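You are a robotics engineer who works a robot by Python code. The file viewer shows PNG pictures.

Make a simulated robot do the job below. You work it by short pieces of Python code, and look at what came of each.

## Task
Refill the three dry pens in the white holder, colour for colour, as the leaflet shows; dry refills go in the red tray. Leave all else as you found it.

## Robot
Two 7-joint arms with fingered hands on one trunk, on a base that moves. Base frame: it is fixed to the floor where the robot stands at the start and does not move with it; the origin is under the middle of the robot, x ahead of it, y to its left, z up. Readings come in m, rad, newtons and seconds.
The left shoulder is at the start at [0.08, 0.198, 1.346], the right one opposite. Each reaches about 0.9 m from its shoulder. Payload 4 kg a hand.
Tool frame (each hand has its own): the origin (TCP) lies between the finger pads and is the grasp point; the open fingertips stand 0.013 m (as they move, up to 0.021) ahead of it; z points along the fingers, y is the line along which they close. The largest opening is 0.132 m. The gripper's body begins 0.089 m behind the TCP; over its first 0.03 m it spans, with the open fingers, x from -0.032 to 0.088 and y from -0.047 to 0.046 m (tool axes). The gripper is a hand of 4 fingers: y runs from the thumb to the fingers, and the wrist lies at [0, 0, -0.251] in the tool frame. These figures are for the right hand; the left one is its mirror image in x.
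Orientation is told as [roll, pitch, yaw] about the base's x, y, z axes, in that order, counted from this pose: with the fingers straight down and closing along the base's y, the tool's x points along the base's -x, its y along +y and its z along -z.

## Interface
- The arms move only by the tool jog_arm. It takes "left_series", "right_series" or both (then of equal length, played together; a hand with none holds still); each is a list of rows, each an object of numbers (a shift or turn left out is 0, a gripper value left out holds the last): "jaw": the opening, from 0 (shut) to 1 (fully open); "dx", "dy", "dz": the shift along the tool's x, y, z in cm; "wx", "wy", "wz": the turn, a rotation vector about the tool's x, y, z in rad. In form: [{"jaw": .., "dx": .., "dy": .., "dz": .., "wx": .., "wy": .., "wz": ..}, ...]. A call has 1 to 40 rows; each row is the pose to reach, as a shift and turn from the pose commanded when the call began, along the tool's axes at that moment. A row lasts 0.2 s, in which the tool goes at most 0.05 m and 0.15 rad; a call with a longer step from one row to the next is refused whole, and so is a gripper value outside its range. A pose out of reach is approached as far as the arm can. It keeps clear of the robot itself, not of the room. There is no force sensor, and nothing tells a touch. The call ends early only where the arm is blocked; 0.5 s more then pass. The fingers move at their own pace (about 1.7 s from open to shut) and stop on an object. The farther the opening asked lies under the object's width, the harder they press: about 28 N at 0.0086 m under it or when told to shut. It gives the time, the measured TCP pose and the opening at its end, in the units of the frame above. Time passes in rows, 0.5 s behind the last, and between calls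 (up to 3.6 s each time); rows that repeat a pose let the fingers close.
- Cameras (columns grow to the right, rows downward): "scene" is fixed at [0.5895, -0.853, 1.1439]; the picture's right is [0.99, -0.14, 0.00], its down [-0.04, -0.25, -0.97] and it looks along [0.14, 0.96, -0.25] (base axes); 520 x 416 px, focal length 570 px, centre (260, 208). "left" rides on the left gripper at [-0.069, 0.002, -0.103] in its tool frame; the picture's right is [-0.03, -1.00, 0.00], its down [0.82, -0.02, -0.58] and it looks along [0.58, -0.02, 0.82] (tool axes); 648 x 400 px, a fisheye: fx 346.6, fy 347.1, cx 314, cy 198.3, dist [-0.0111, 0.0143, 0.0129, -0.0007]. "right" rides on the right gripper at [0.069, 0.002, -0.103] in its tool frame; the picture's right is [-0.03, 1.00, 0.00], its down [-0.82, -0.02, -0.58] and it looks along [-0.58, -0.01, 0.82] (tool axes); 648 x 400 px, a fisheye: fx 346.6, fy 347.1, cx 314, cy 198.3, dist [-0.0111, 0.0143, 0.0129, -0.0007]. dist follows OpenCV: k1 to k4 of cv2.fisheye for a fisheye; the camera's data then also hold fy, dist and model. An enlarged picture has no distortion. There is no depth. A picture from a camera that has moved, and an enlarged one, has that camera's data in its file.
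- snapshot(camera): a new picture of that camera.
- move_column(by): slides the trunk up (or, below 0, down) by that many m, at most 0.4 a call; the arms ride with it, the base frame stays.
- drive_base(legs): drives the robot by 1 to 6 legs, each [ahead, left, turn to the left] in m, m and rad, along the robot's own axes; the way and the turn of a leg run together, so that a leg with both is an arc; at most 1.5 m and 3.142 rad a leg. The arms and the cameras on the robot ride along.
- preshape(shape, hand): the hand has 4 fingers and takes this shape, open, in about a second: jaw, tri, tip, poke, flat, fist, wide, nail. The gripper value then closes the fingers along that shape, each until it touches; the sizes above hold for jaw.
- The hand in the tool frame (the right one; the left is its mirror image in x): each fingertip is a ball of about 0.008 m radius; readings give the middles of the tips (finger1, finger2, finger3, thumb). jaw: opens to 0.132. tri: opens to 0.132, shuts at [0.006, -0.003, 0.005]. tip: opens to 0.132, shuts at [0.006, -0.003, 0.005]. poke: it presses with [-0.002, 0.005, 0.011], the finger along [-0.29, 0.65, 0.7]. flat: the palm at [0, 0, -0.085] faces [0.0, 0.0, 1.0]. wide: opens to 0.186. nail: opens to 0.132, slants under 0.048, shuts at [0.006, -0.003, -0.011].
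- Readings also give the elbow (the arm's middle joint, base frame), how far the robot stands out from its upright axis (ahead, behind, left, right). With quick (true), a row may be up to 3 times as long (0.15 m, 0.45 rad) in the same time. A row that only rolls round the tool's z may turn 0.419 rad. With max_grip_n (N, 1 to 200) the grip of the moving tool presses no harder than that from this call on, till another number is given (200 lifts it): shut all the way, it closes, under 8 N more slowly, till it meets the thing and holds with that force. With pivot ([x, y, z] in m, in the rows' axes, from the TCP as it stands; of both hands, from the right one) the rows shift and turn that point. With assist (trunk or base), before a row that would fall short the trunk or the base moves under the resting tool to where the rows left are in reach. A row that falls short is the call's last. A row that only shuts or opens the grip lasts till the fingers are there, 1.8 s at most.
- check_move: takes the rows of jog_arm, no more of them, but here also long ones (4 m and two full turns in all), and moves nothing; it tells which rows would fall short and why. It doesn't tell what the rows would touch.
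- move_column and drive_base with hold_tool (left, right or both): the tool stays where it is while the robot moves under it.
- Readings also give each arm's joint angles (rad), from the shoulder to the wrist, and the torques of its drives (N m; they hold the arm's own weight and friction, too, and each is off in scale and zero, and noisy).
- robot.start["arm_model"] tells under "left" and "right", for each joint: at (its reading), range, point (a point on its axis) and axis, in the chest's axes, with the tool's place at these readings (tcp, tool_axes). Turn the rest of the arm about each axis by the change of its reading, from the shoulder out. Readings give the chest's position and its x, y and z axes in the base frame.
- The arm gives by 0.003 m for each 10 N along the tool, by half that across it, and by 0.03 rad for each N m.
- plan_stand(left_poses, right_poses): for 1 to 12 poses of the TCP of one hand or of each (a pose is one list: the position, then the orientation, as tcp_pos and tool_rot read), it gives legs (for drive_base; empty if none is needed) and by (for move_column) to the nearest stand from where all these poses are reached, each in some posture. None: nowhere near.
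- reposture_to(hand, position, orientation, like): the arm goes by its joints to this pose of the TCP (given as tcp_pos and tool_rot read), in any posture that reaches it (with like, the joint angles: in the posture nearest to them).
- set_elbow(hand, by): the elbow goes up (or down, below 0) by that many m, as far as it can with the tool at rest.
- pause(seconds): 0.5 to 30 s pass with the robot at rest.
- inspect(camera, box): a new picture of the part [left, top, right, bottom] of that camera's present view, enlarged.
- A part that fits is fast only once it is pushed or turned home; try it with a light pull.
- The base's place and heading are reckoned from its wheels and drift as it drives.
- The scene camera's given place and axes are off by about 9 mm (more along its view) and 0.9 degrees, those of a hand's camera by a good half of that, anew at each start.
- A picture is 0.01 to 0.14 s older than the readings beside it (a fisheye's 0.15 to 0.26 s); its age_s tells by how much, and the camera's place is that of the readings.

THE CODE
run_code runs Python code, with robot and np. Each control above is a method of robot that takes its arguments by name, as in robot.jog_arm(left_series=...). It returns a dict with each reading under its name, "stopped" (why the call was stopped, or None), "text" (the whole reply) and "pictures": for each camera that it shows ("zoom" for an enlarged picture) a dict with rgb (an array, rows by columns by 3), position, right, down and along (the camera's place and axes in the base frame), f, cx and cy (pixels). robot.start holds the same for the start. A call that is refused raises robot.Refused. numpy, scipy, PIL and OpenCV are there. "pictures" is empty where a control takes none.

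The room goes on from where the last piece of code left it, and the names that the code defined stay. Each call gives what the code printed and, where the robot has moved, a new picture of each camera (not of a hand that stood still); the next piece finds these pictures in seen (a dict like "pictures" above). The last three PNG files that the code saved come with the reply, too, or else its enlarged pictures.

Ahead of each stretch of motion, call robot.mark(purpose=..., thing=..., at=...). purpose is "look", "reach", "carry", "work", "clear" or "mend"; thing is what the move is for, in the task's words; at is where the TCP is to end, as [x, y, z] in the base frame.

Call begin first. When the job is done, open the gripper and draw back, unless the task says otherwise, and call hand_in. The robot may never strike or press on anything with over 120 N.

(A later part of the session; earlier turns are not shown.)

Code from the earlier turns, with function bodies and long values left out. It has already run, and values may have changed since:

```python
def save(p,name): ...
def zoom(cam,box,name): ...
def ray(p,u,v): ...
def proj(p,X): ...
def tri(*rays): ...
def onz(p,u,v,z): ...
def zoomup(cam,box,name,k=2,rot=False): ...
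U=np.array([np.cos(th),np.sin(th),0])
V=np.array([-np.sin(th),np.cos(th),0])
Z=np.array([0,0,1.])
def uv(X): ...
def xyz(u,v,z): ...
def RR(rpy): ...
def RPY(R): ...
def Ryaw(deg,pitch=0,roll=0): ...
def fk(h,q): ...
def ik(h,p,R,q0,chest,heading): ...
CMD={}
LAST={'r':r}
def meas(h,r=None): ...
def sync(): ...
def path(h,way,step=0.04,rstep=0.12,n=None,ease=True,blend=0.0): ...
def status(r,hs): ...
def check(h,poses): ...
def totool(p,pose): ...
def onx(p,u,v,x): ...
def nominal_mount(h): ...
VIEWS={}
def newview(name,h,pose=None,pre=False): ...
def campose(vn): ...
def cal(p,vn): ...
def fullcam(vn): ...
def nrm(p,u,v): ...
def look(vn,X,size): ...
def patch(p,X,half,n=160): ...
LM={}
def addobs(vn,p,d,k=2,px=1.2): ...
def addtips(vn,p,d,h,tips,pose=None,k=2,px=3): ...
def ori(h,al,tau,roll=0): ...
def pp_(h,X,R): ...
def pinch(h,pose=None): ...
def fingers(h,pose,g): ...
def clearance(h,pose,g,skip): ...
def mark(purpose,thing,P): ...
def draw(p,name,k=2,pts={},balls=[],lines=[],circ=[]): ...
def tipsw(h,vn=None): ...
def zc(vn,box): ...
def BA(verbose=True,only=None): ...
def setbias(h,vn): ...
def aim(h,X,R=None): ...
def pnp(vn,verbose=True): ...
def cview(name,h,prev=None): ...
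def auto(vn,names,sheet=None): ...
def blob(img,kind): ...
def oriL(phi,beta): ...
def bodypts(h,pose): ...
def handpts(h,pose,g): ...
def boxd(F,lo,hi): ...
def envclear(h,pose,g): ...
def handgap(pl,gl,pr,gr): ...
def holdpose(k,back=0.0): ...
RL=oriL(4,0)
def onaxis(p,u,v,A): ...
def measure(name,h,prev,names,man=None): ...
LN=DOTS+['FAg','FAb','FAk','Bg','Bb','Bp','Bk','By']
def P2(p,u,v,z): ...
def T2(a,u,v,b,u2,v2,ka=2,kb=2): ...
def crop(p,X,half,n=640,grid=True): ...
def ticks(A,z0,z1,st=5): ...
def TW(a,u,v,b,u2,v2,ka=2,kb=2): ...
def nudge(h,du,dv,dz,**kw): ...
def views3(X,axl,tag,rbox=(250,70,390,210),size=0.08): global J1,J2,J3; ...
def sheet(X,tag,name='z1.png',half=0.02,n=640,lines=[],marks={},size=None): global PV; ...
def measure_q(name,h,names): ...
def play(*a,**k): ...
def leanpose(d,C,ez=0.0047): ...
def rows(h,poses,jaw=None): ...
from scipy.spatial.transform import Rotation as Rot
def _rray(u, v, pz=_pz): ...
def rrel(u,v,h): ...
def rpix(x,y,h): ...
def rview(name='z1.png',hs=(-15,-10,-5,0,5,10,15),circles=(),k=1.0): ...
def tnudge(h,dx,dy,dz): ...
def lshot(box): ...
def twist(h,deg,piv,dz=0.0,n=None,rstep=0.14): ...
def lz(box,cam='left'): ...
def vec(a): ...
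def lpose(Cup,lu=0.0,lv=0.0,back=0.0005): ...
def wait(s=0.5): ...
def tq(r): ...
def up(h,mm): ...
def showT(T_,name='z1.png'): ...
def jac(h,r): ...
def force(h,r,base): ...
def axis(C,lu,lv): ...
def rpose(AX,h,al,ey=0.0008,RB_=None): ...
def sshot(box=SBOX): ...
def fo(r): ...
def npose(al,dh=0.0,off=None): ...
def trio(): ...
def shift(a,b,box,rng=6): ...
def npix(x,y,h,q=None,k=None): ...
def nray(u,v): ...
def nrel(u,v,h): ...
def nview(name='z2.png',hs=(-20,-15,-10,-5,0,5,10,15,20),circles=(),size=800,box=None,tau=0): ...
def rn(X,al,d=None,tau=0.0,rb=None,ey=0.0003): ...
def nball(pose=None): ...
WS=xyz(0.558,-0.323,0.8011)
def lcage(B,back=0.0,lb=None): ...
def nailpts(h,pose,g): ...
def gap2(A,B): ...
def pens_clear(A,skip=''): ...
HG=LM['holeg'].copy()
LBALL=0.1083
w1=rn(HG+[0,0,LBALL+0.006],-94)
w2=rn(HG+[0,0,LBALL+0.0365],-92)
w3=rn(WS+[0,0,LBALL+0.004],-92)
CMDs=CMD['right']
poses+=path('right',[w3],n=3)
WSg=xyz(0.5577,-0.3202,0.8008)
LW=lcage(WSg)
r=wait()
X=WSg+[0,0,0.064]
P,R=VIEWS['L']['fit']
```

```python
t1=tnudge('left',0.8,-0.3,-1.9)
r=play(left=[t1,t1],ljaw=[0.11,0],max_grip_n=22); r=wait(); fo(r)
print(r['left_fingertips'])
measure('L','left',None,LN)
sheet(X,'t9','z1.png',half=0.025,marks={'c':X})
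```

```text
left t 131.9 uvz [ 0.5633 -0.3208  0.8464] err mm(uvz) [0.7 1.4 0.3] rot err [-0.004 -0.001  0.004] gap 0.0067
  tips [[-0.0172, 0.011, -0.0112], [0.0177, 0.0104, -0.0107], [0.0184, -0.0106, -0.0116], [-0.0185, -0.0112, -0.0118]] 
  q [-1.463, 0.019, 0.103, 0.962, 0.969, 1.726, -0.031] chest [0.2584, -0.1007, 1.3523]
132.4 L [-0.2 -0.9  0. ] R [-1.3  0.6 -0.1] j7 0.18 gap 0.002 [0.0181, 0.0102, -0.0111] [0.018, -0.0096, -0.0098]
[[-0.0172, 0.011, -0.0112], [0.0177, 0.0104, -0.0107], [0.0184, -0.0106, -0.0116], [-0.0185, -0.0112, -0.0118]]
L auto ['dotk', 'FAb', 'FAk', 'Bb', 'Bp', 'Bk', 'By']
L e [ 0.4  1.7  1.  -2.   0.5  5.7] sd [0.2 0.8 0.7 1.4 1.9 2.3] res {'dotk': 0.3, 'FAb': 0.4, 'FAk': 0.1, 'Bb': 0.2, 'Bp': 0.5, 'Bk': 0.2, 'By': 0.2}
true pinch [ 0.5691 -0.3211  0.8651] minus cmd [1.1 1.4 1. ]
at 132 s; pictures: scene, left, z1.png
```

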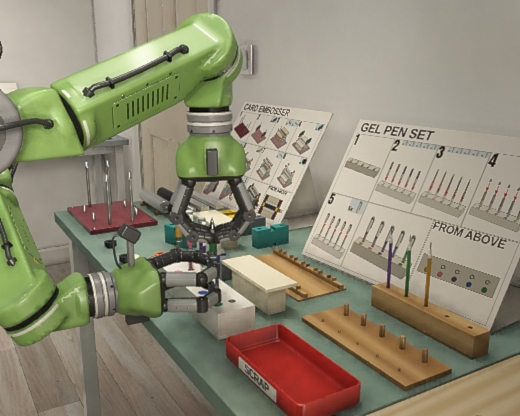

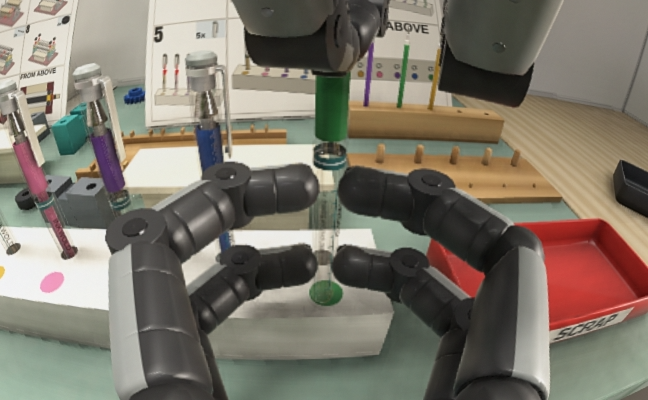

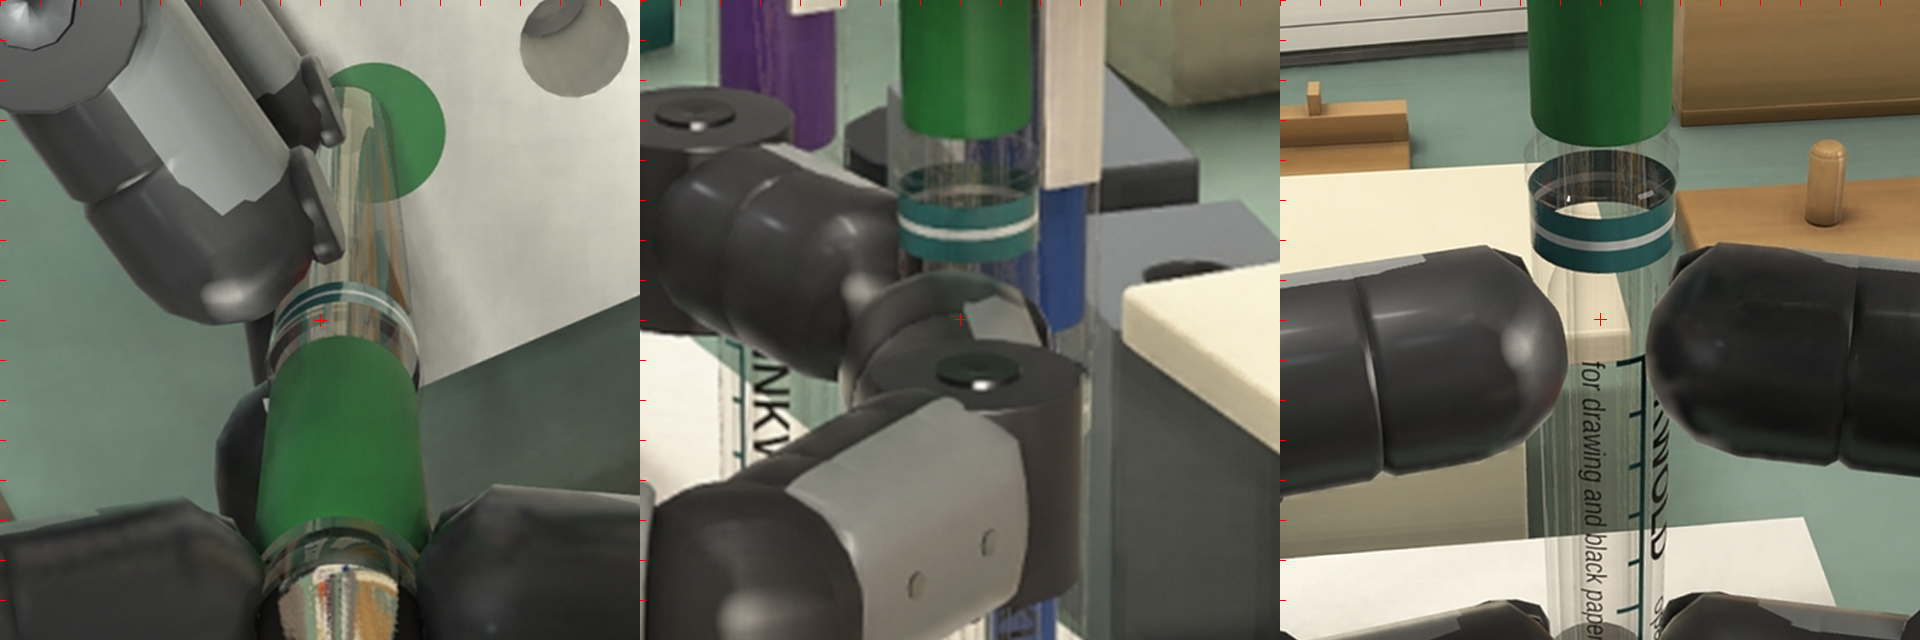

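```python
p=zoomup('right',[270,60,360,130],'z1.png')
p=zoomup('left',[280,140,380,230],'z2.png')
```

```text
at 132 s; pictures: z1.png, z2.png
```

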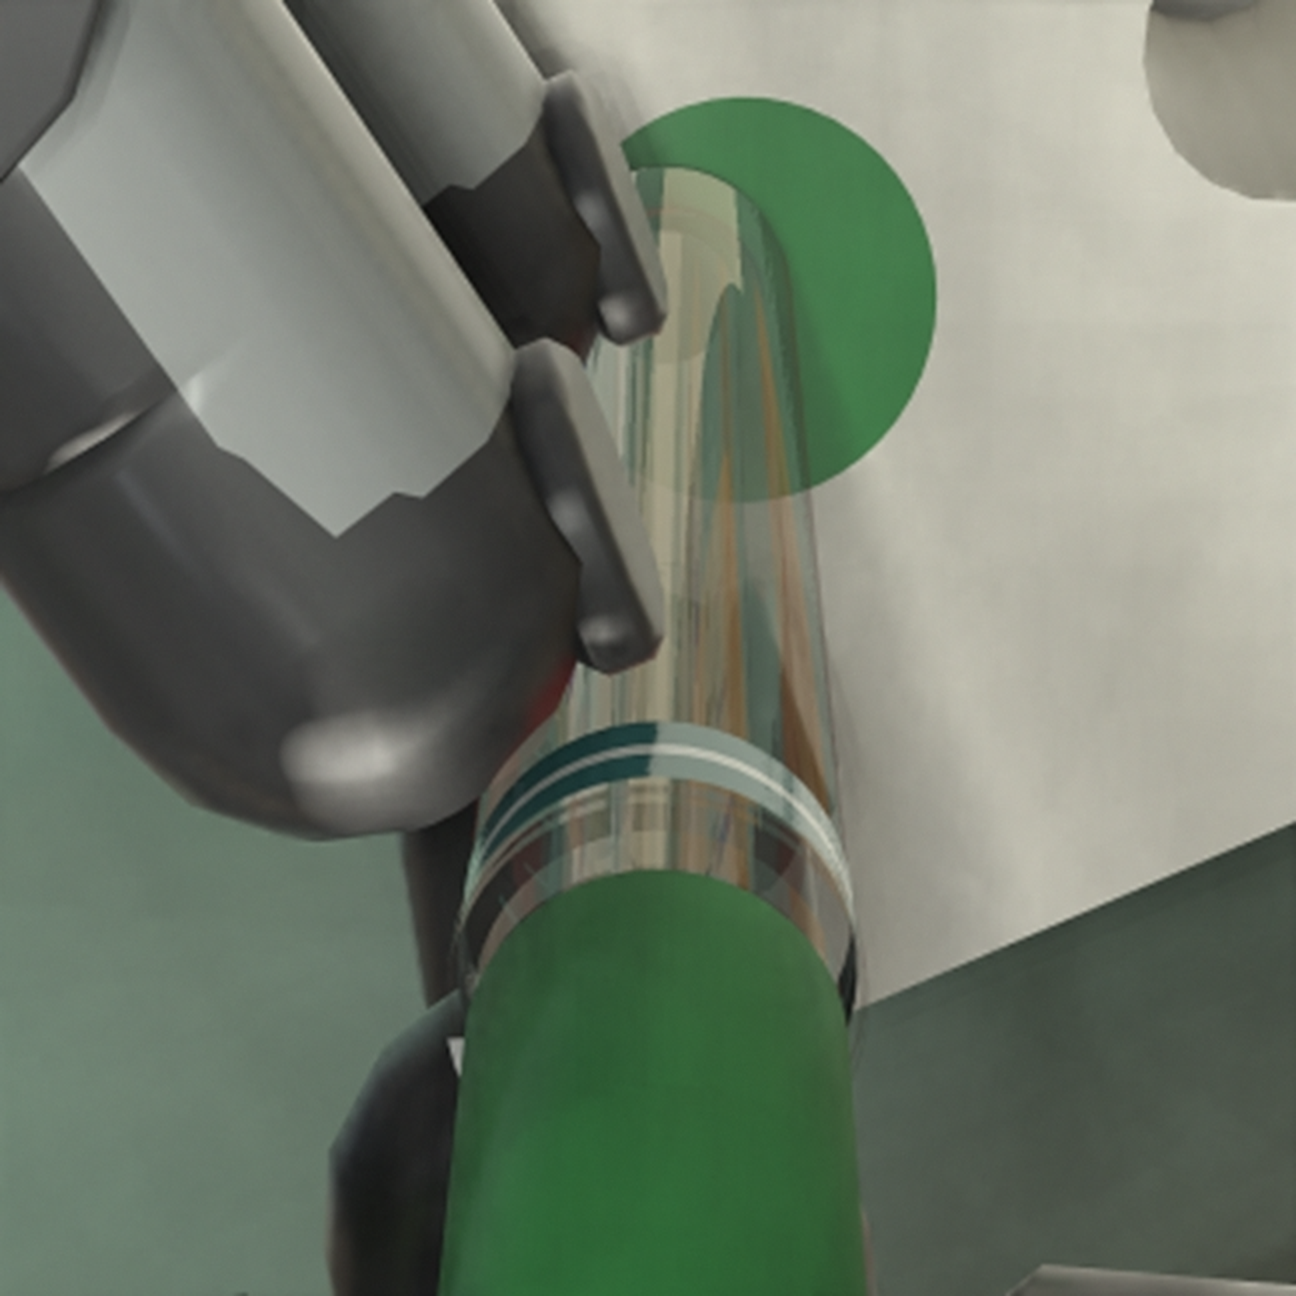

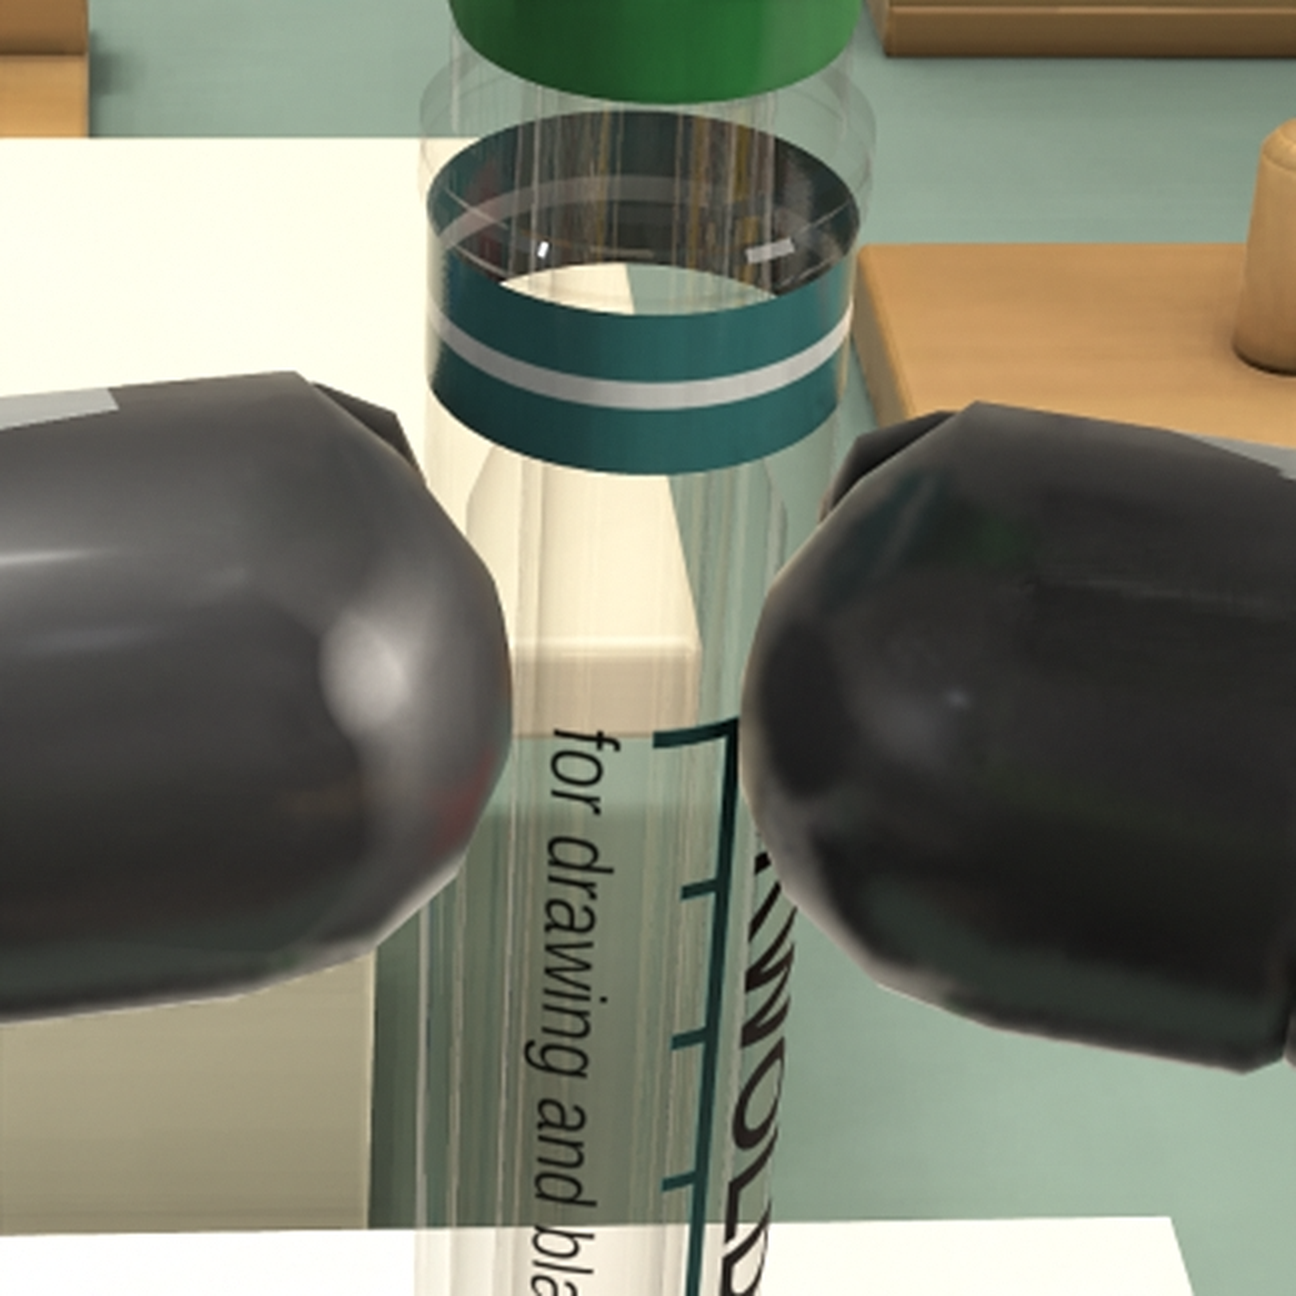

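```python
t1=tnudge('left',0,0,2.3)
mark('mend','green pen barrel',t1[0])
r=play(left=[CMD['left'],t1,t1],ljaw=[0.08,0.08,0],max_grip_n=22); r=wait(); fo(r)
measure('L','left',None,LN)
p=zoomup('right',[270,60,360,130],'z2.png')
sheet(X,'t9','z1.png',half=0.025,marks={'c':X})
```

```text
left t 134.3 uvz [ 0.5661 -0.321   0.8461] err mm(uvz) [1.2 1.3 0. ] rot err [-0.004 -0.001  0.002] gap 0.0052
  tips [[-0.0172, 0.011, -0.0112], [0.0177, 0.0104, -0.0107], [0.0184, -0.0106, -0.0116], [-0.0175, -0.0095, -0.0108]] 
  q [-1.456, 0.023, 0.101, 0.958, 0.969, 1.719, -0.026] chest [0.2584, -0.1007, 1.3523]
134.8 L [ 0.4 -0.9  0.1] R [-1.   0.7 -0.9] j7 0.19 gap 0.002 [0.0181, 0.0102, -0.0111] [0.018, -0.0096, -0.0098]
L auto ['dotk', 'FAb', 'FAk', 'Bb', 'Bp', 'Bk', 'By']
L e [ 0.2  1.4  0.7 -2.4  1.4  5.8] sd [0.2 0.8 0.6 1.3 1.8 2.2] res {'dotk': 0.2, 'FAb': 0.4, 'FAk': 0.1, 'Bb': 0.2, 'Bp': 0.4, 'Bk': 0.2, 'By': 0.1}
true pinch [ 0.571  -0.3214  0.8648] minus cmd [0.7 1.3 0.7]
at 135 s; pictures: scene, left, z2.png, z1.png
```

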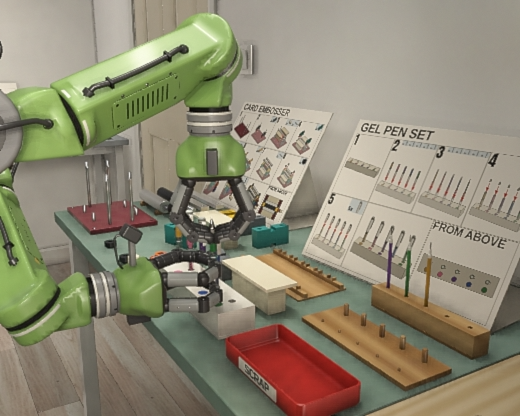

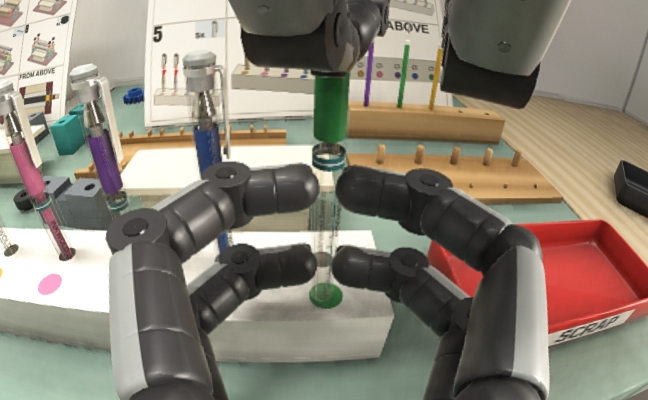

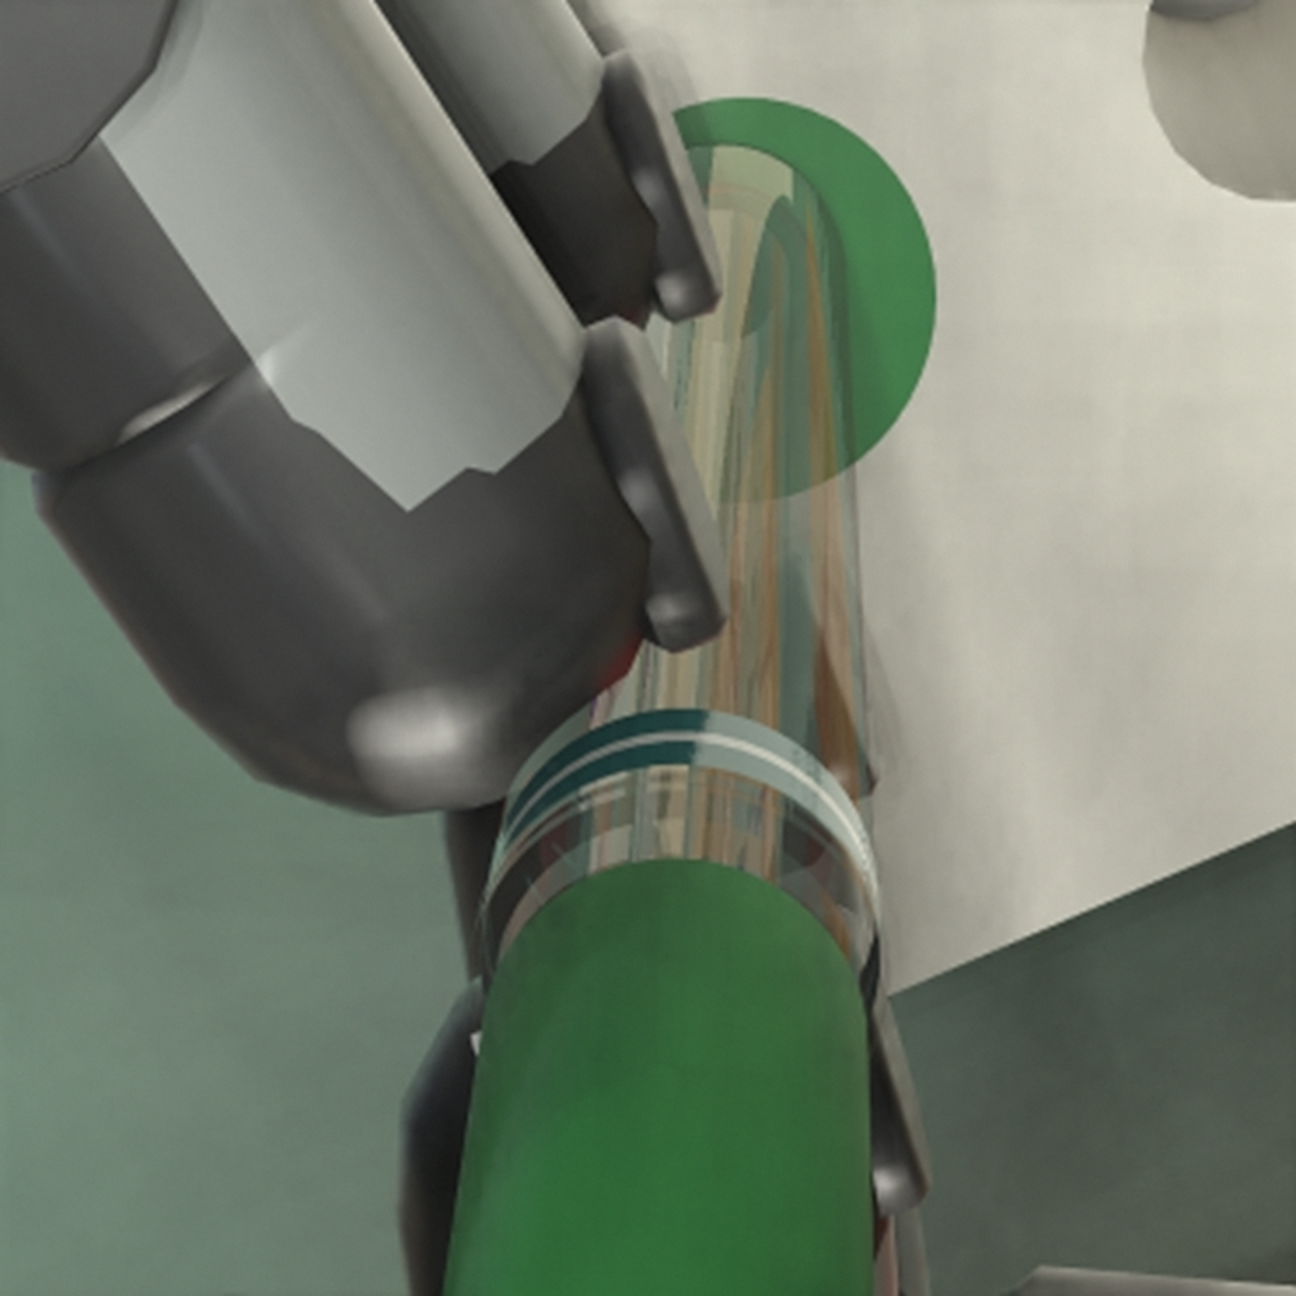

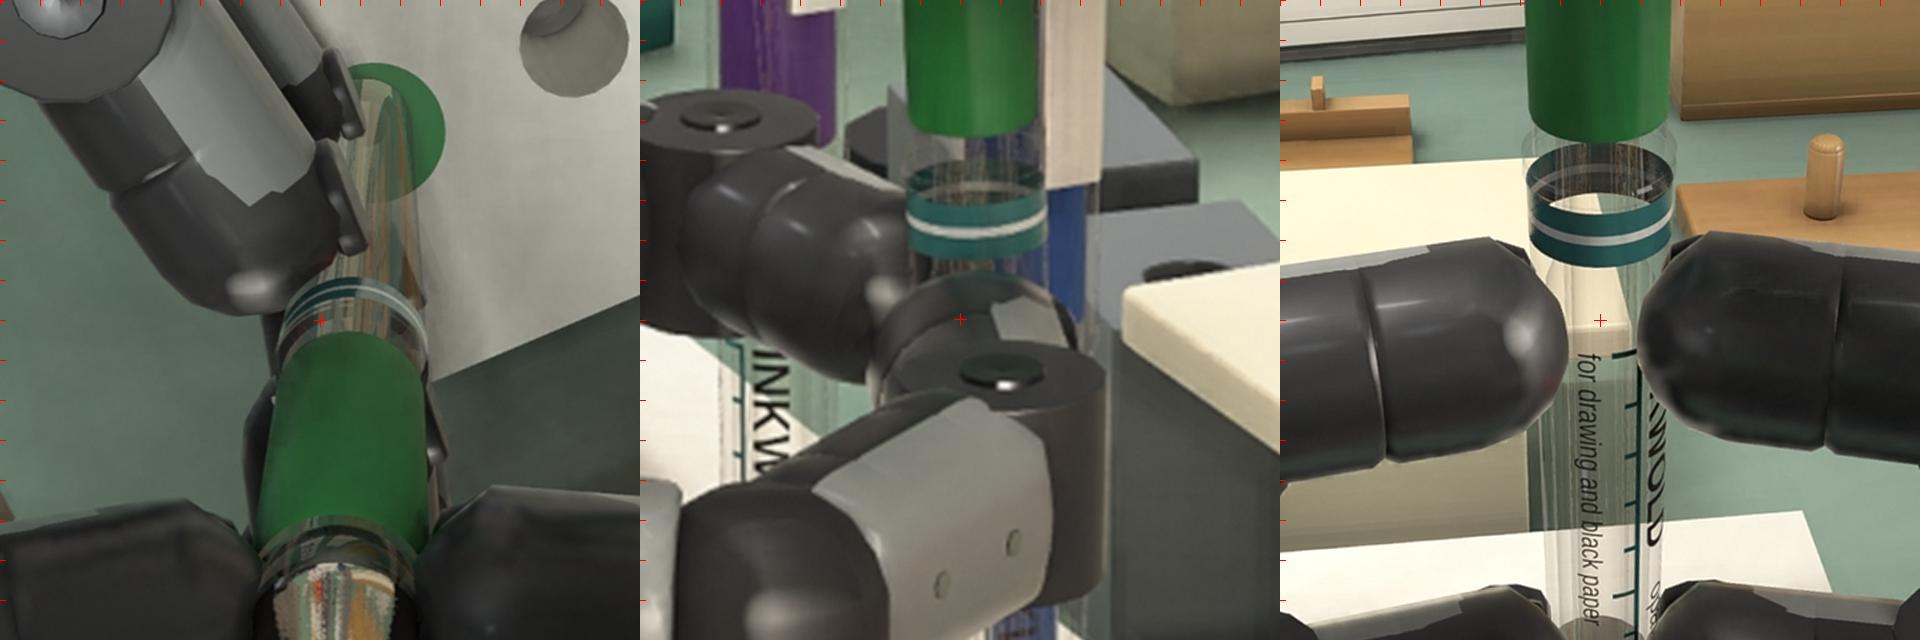

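```python
P,R=CMD['left']
Rp=Rot.from_rotvec(np.cross(Z,Z-0.028*U)).as_matrix()@R
t1=(P+R@np.array([0,0,0.0042]),Rp)
mark('mend','green pen barrel',t1[0])
r=play(left=[CMD['left'],t1,t1],ljaw=[0.115,0.115,0],max_grip_n=28); r=wait(); fo(r)
measure('L','left',None,LN)
p=zoomup('right',[270,60,360,130],'z2.png')
sheet(X,'t9','z1.png',half=0.025,marks={'c':X})
```

```text
left t 136.9 uvz [ 0.5669 -0.3218  0.8456] err mm(uvz) [-2.1  0.8 -0.5] rot err [-0.002  0.001  0.001] gap 0.0074
  tips [[-0.0179, 0.0115, -0.0112], [0.0179, 0.0088, -0.0117], [0.0176, -0.0114, -0.0121], [-0.0184, -0.0102, -0.0122]] 
  q [-1.445, 0.052, 0.08, 0.915, 0.932, 1.726, 0.003] chest [0.2583, -0.1007, 1.3523]
137.4 L [-1.3  0.5  0.6] R [ 1.2 -0.9 -2.1] j7 0.19 gap 0.0028 [0.0177, 0.0105, -0.0094] [0.0186, -0.0114, -0.0113]
L auto ['dotk', 'FAb', 'FAk', 'Bb', 'Bp', 'Bk', 'By']
L e [ 0.1  0.7 -0.1 -1.4  2.9  4.9] sd [0.2 0.7 0.6 1.3 1.7 2.1] res {'dotk': 0.1, 'FAb': 0.3, 'FAk': 0.1, 'Bb': 0.1, 'Bp': 0.4, 'Bk': 0.2, 'By': 0.1}
true pinch [ 0.5744 -0.3224  0.8642] minus cmd [ 0.4  0.6 -0.1]
at 137 s; pictures: scene, left, z2.png, z1.png
```

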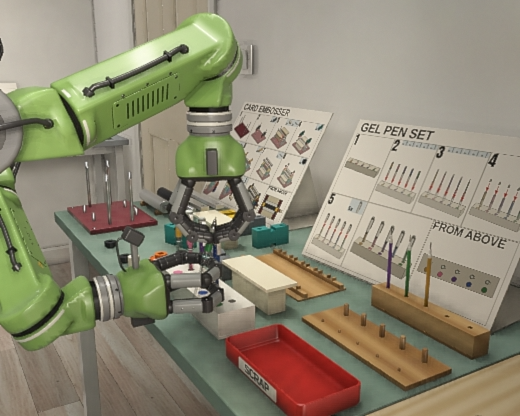

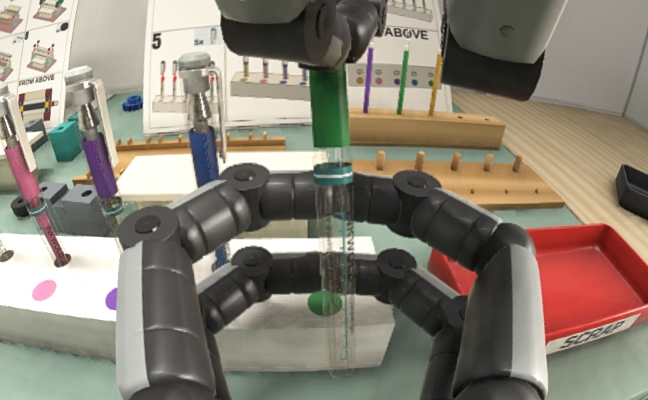

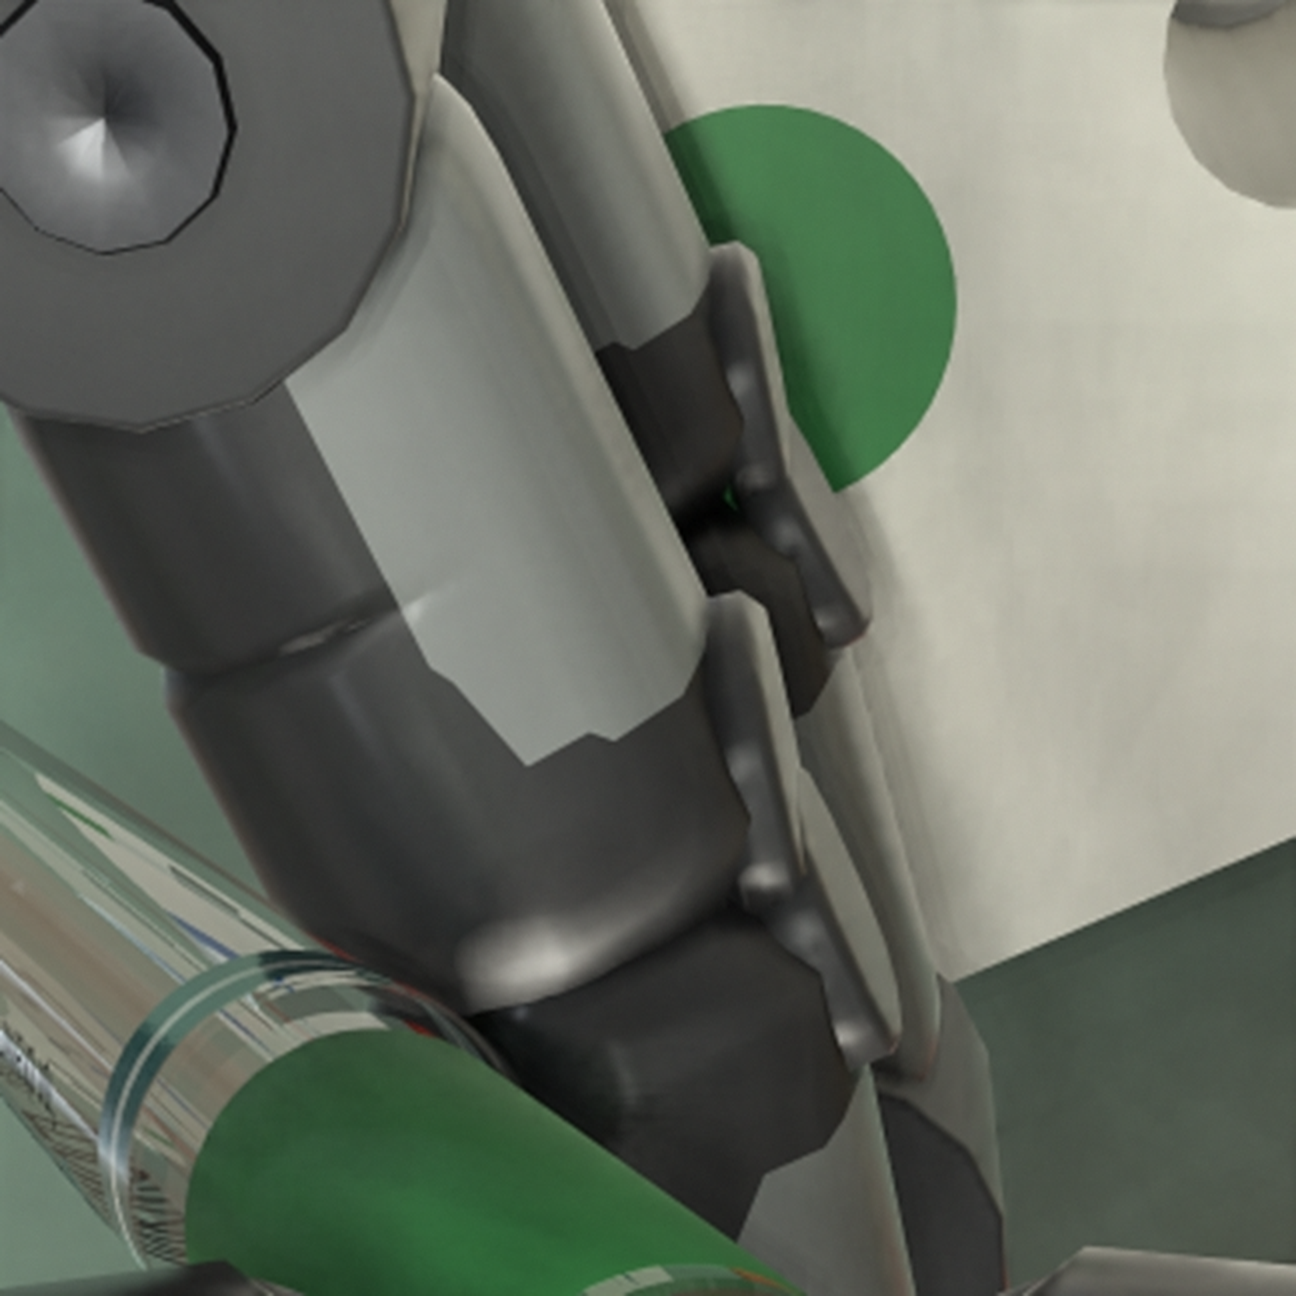

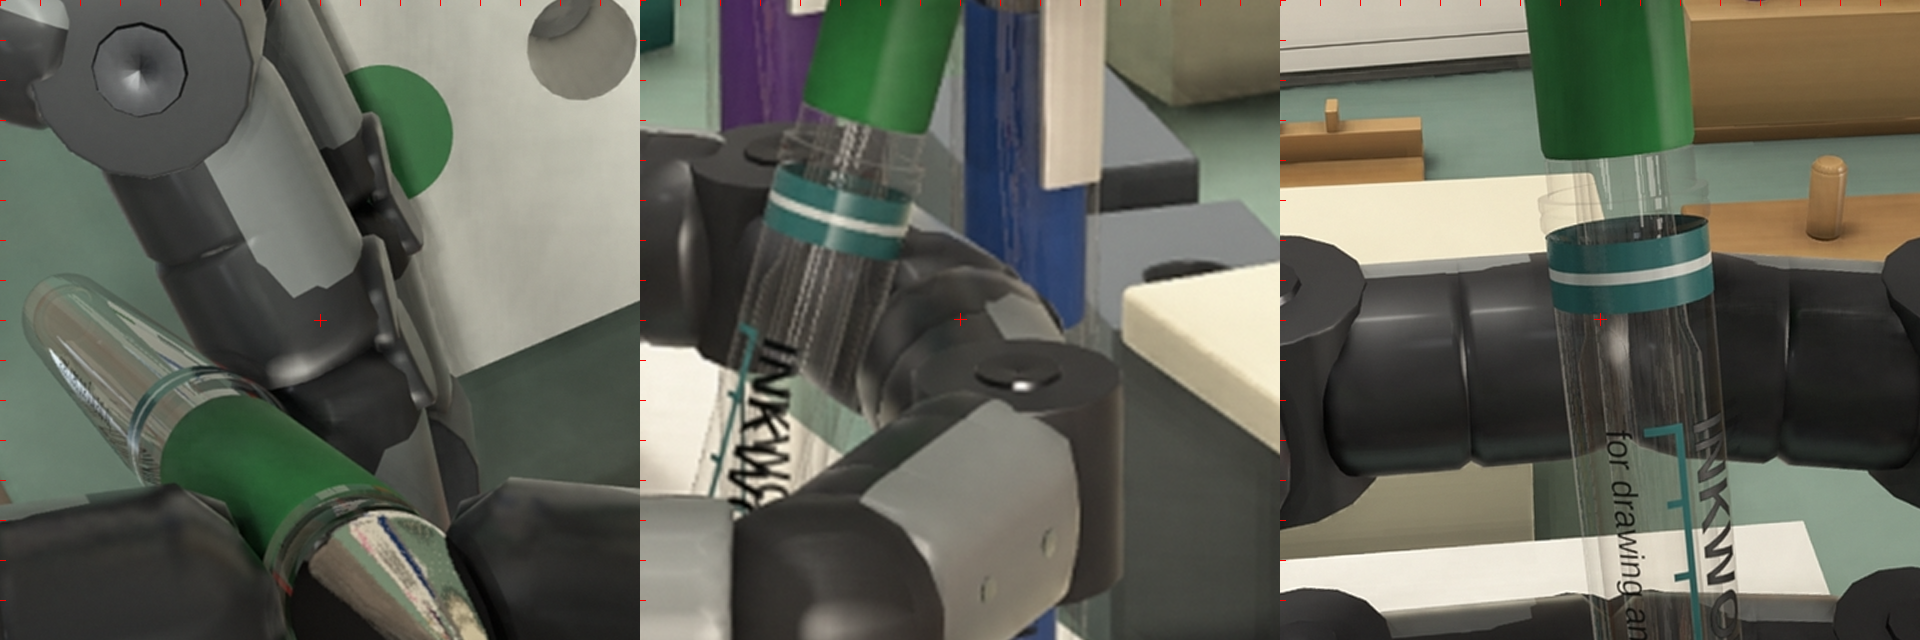

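```python
mark('mend','green pen barrel',CMD['left'][0])
r=play(left=[CMD['left']],ljaw=0.2,max_grip_n=22); r=wait(); fo(r)
nview(circles=[(2,4.6),(14.5,1.8)])
sheet(WS+[0,0,0.055],'t9','z1.png',half=0.07,marks={'c':WSg,'d':WSg+[0,0,0.114]})
```

```text
left t 138.3 uvz [ 0.5678 -0.3208  0.8458] err mm(uvz) [-1.3  1.8 -0.3] rot err [-0.001 -0.     0.003] gap 0.0262
  tips [[-0.0184, 0.0209, -0.0113], [0.0175, 0.0212, -0.0112], [0.018, -0.0211, -0.011], [-0.0178, -0.022, -0.0111]] 
  q [-1.445, 0.052, 0.08, 0.915, 0.934, 1.726, 0.002] chest [0.2584, -0.1008, 1.3523]
138.8 L [-0.7  0.1  0.2] R [-0.6 -0.2 -0.8] j7 0.18 gap 0.0019 [0.0181, 0.0097, -0.0111] [0.0178, -0.0121, -0.0115]
at 139 s; pictures: scene, left, z2.png, z1.png
```

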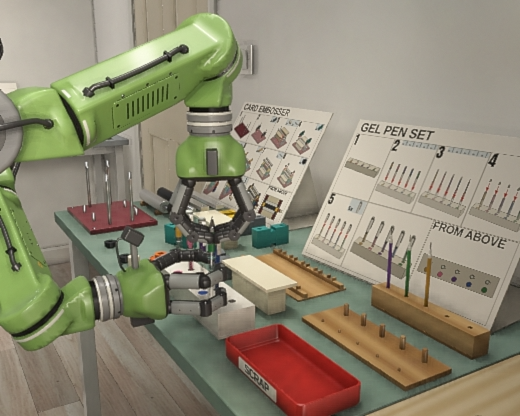

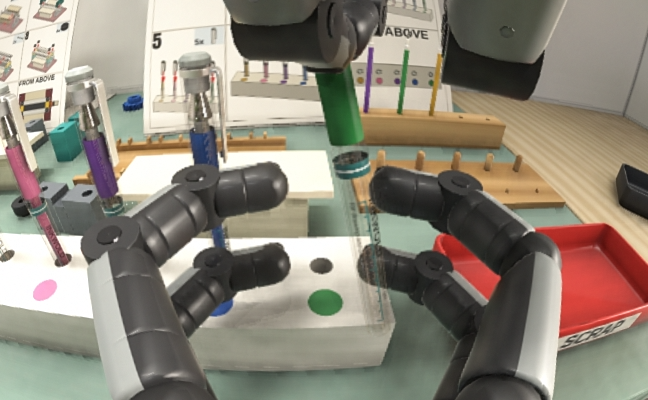

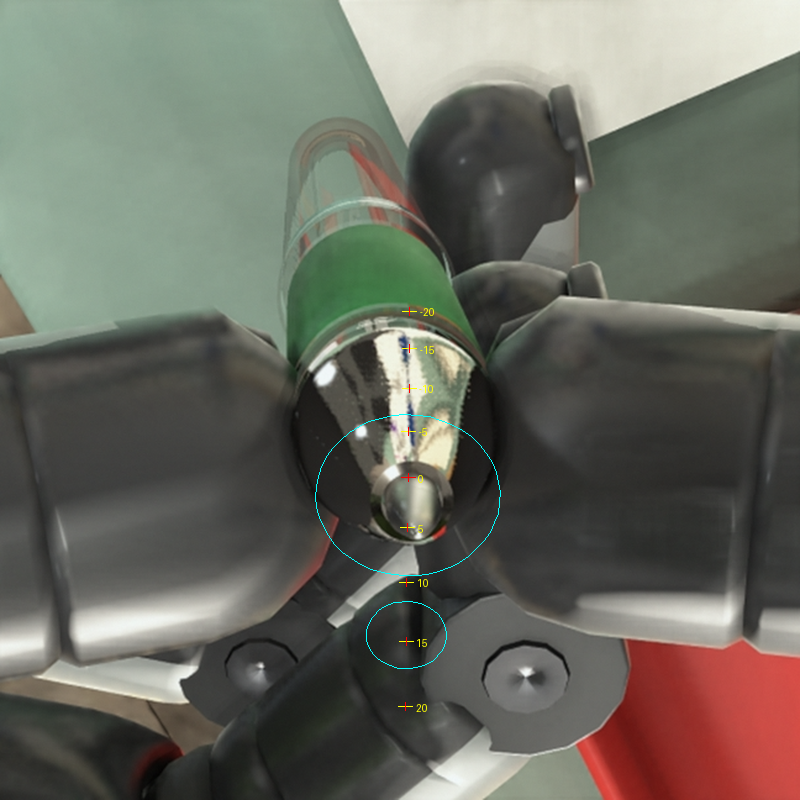

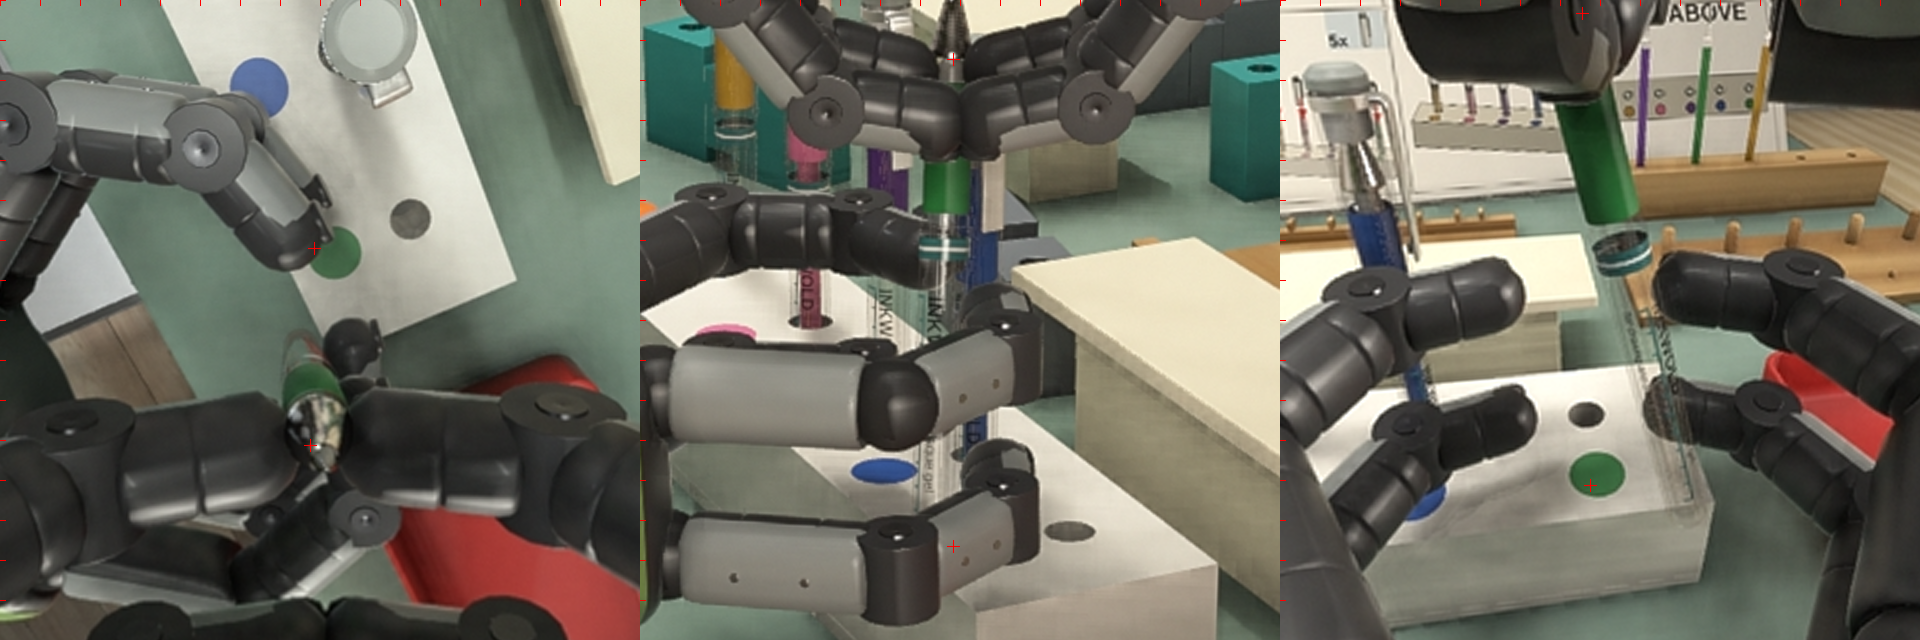

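```python
P,R=CMD['left']
w1=(P-0.011*V+0.001*U,R); w2=(P-0.013*V-0.034*U,RL)
poses=path('left',[w1],n=3)
c0=CMD['left']; CMD['left']=w1; poses+=path('left',[w2],n=4); CMD['left']=c0
mark('mend','green pen barrel',w2[0])
r=play(left=poses,ljaw=0.26); r=wait(); fo(r)
nview(circles=[(2,4.6),(14.5,1.8)])
sheet(WS+[0,0,0.055],'t9','z1.png',half=0.07,marks={'c':WSg,'d':WSg+[0,0,0.114]})
```

```text
left t 140.7 uvz [ 0.5358 -0.3356  0.8463] err mm(uvz) [ 0.7 -0.   0.2] rot err [ 0.004  0.    -0.001] gap 0.0329
  tips [[-0.0169, 0.0244, -0.0103], [0.0184, 0.0245, -0.0109], [0.018, -0.0249, -0.0111], [-0.0178, -0.0244, -0.0114]] 
  q [-1.55, 0.066, 0.094, 0.911, 0.962, 1.829, -0.079] chest [0.2583, -0.1009, 1.3523]
141.2 L [ 0.9 -0.2  0.2] R [-0.6 -0.3 -0.9] j7 0.19 gap 0.0019 [0.0181, 0.0097, -0.0111] [0.0178, -0.0121, -0.0115]
at 141 s; pictures: scene, left, z2.png, z1.png
```

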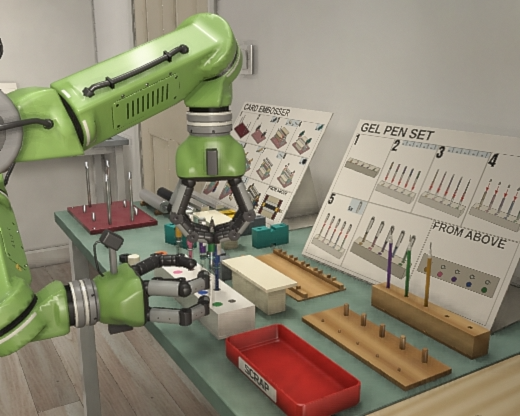

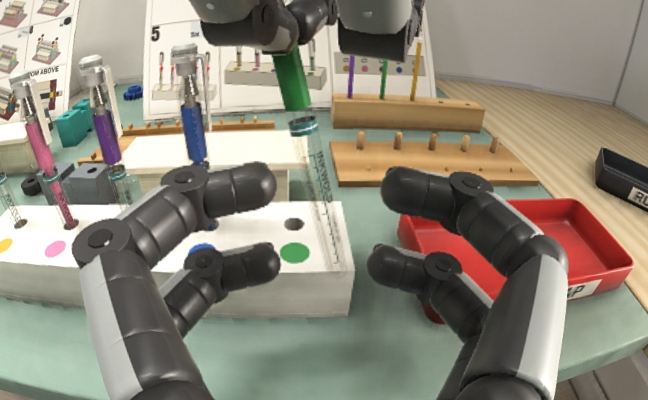

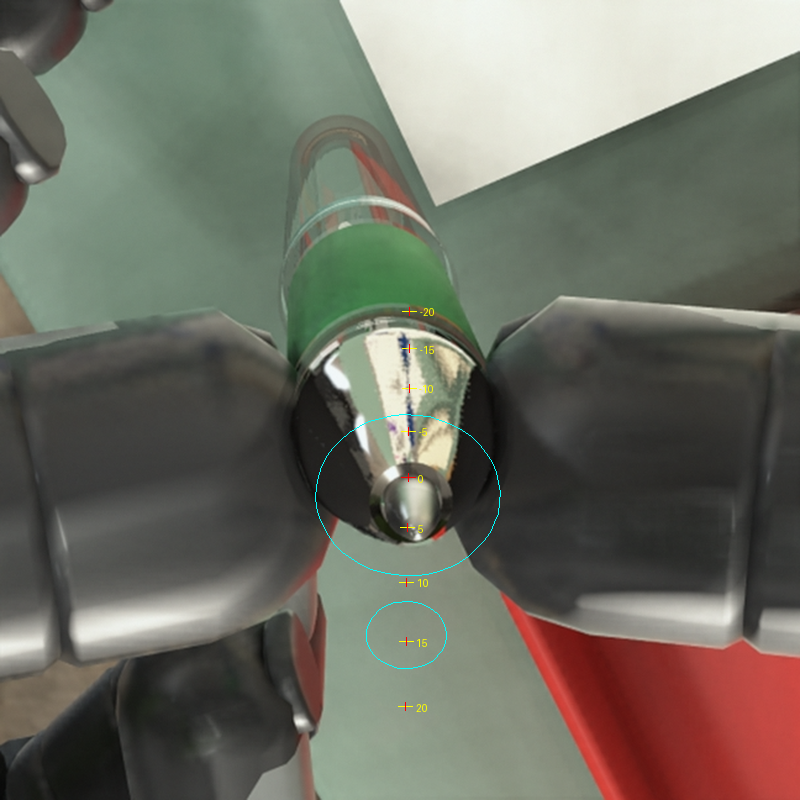

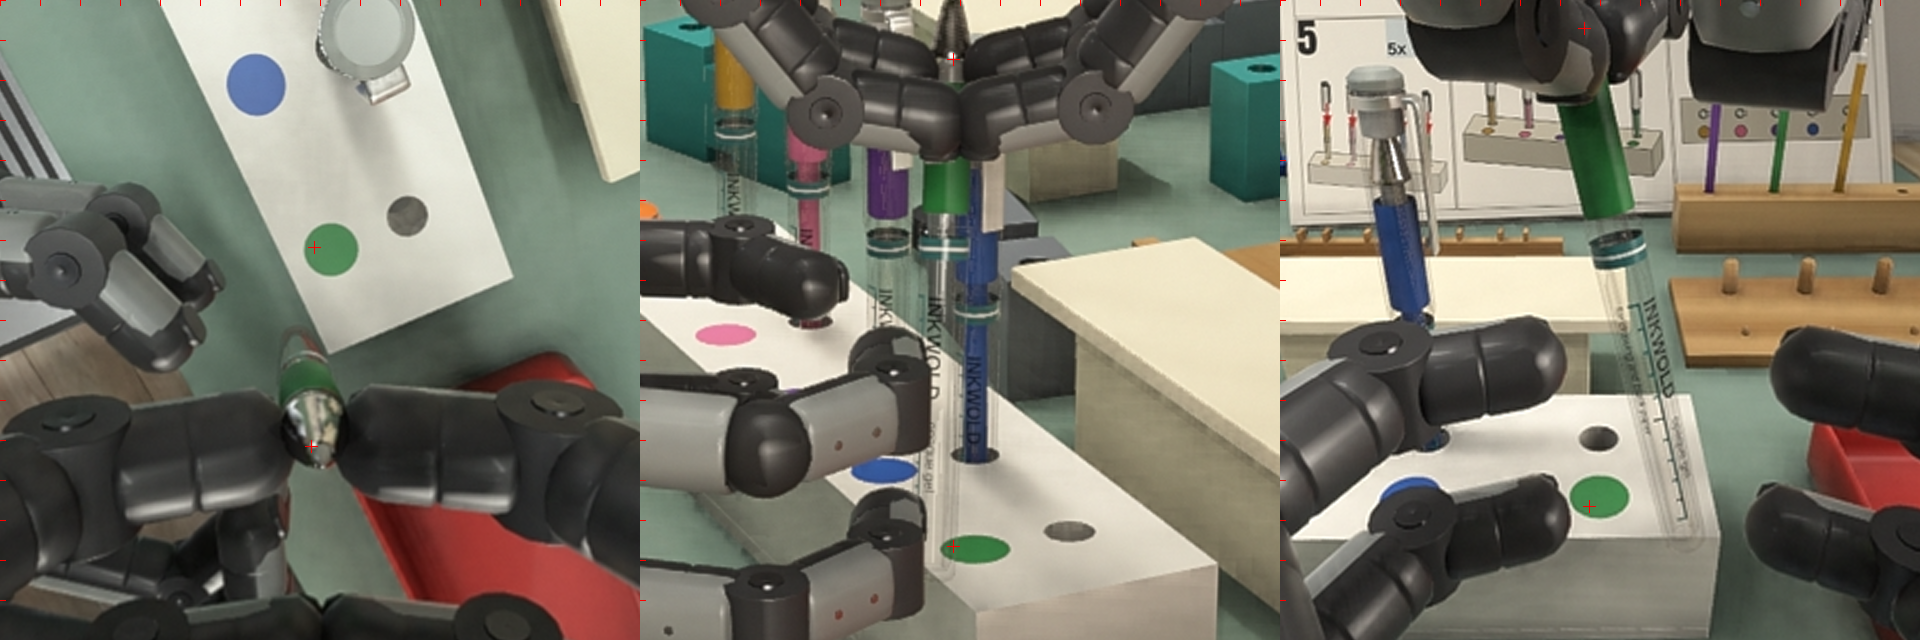

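```python
def sray(u,v,cams=None):
    cams=cams or PV; i=int(u//640); q=cams[i]; u=u-640*i
    d=np.array(q['along'])+np.array(q['right'])*(u-q['cx'])/q['f']+np.array(q['down'])*(v-q['cy'])/q['f']
    return np.array(q['position']),d/np.linalg.norm(d)
def stri(*pts,cams=None):
    A=np.zeros((3,3)); b=np.zeros(3); rs=[sray(u,v,cams) for u,v in pts]
    for o,d in rs: M=np.eye(3)-np.outer(d,d); A+=M; b+=M@o
    X=np.linalg.solve(A,b); print('uvz',np.round(uv(X),4),'res',[round(float(np.linalg.norm(np.cross(X-o,d)))*1000,1) for o,d in rs]); return X
A_=stri((943,247),(1618,250)); B_=stri((931,556),(1686,532))
sheet(A_,'t9','z1.png',half=0.012); PA=list(PV)
sheet(B_,'t9','z2.png',half=0.012); PB=list(PV)
```

```text
uvz [ 0.5523 -0.3265  0.8751] res [0.0, 0.0]
uvz [ 0.5411 -0.3426  0.8102] res [0.7, 0.7]
at 141 s; pictures: z1.png, z2.png
```

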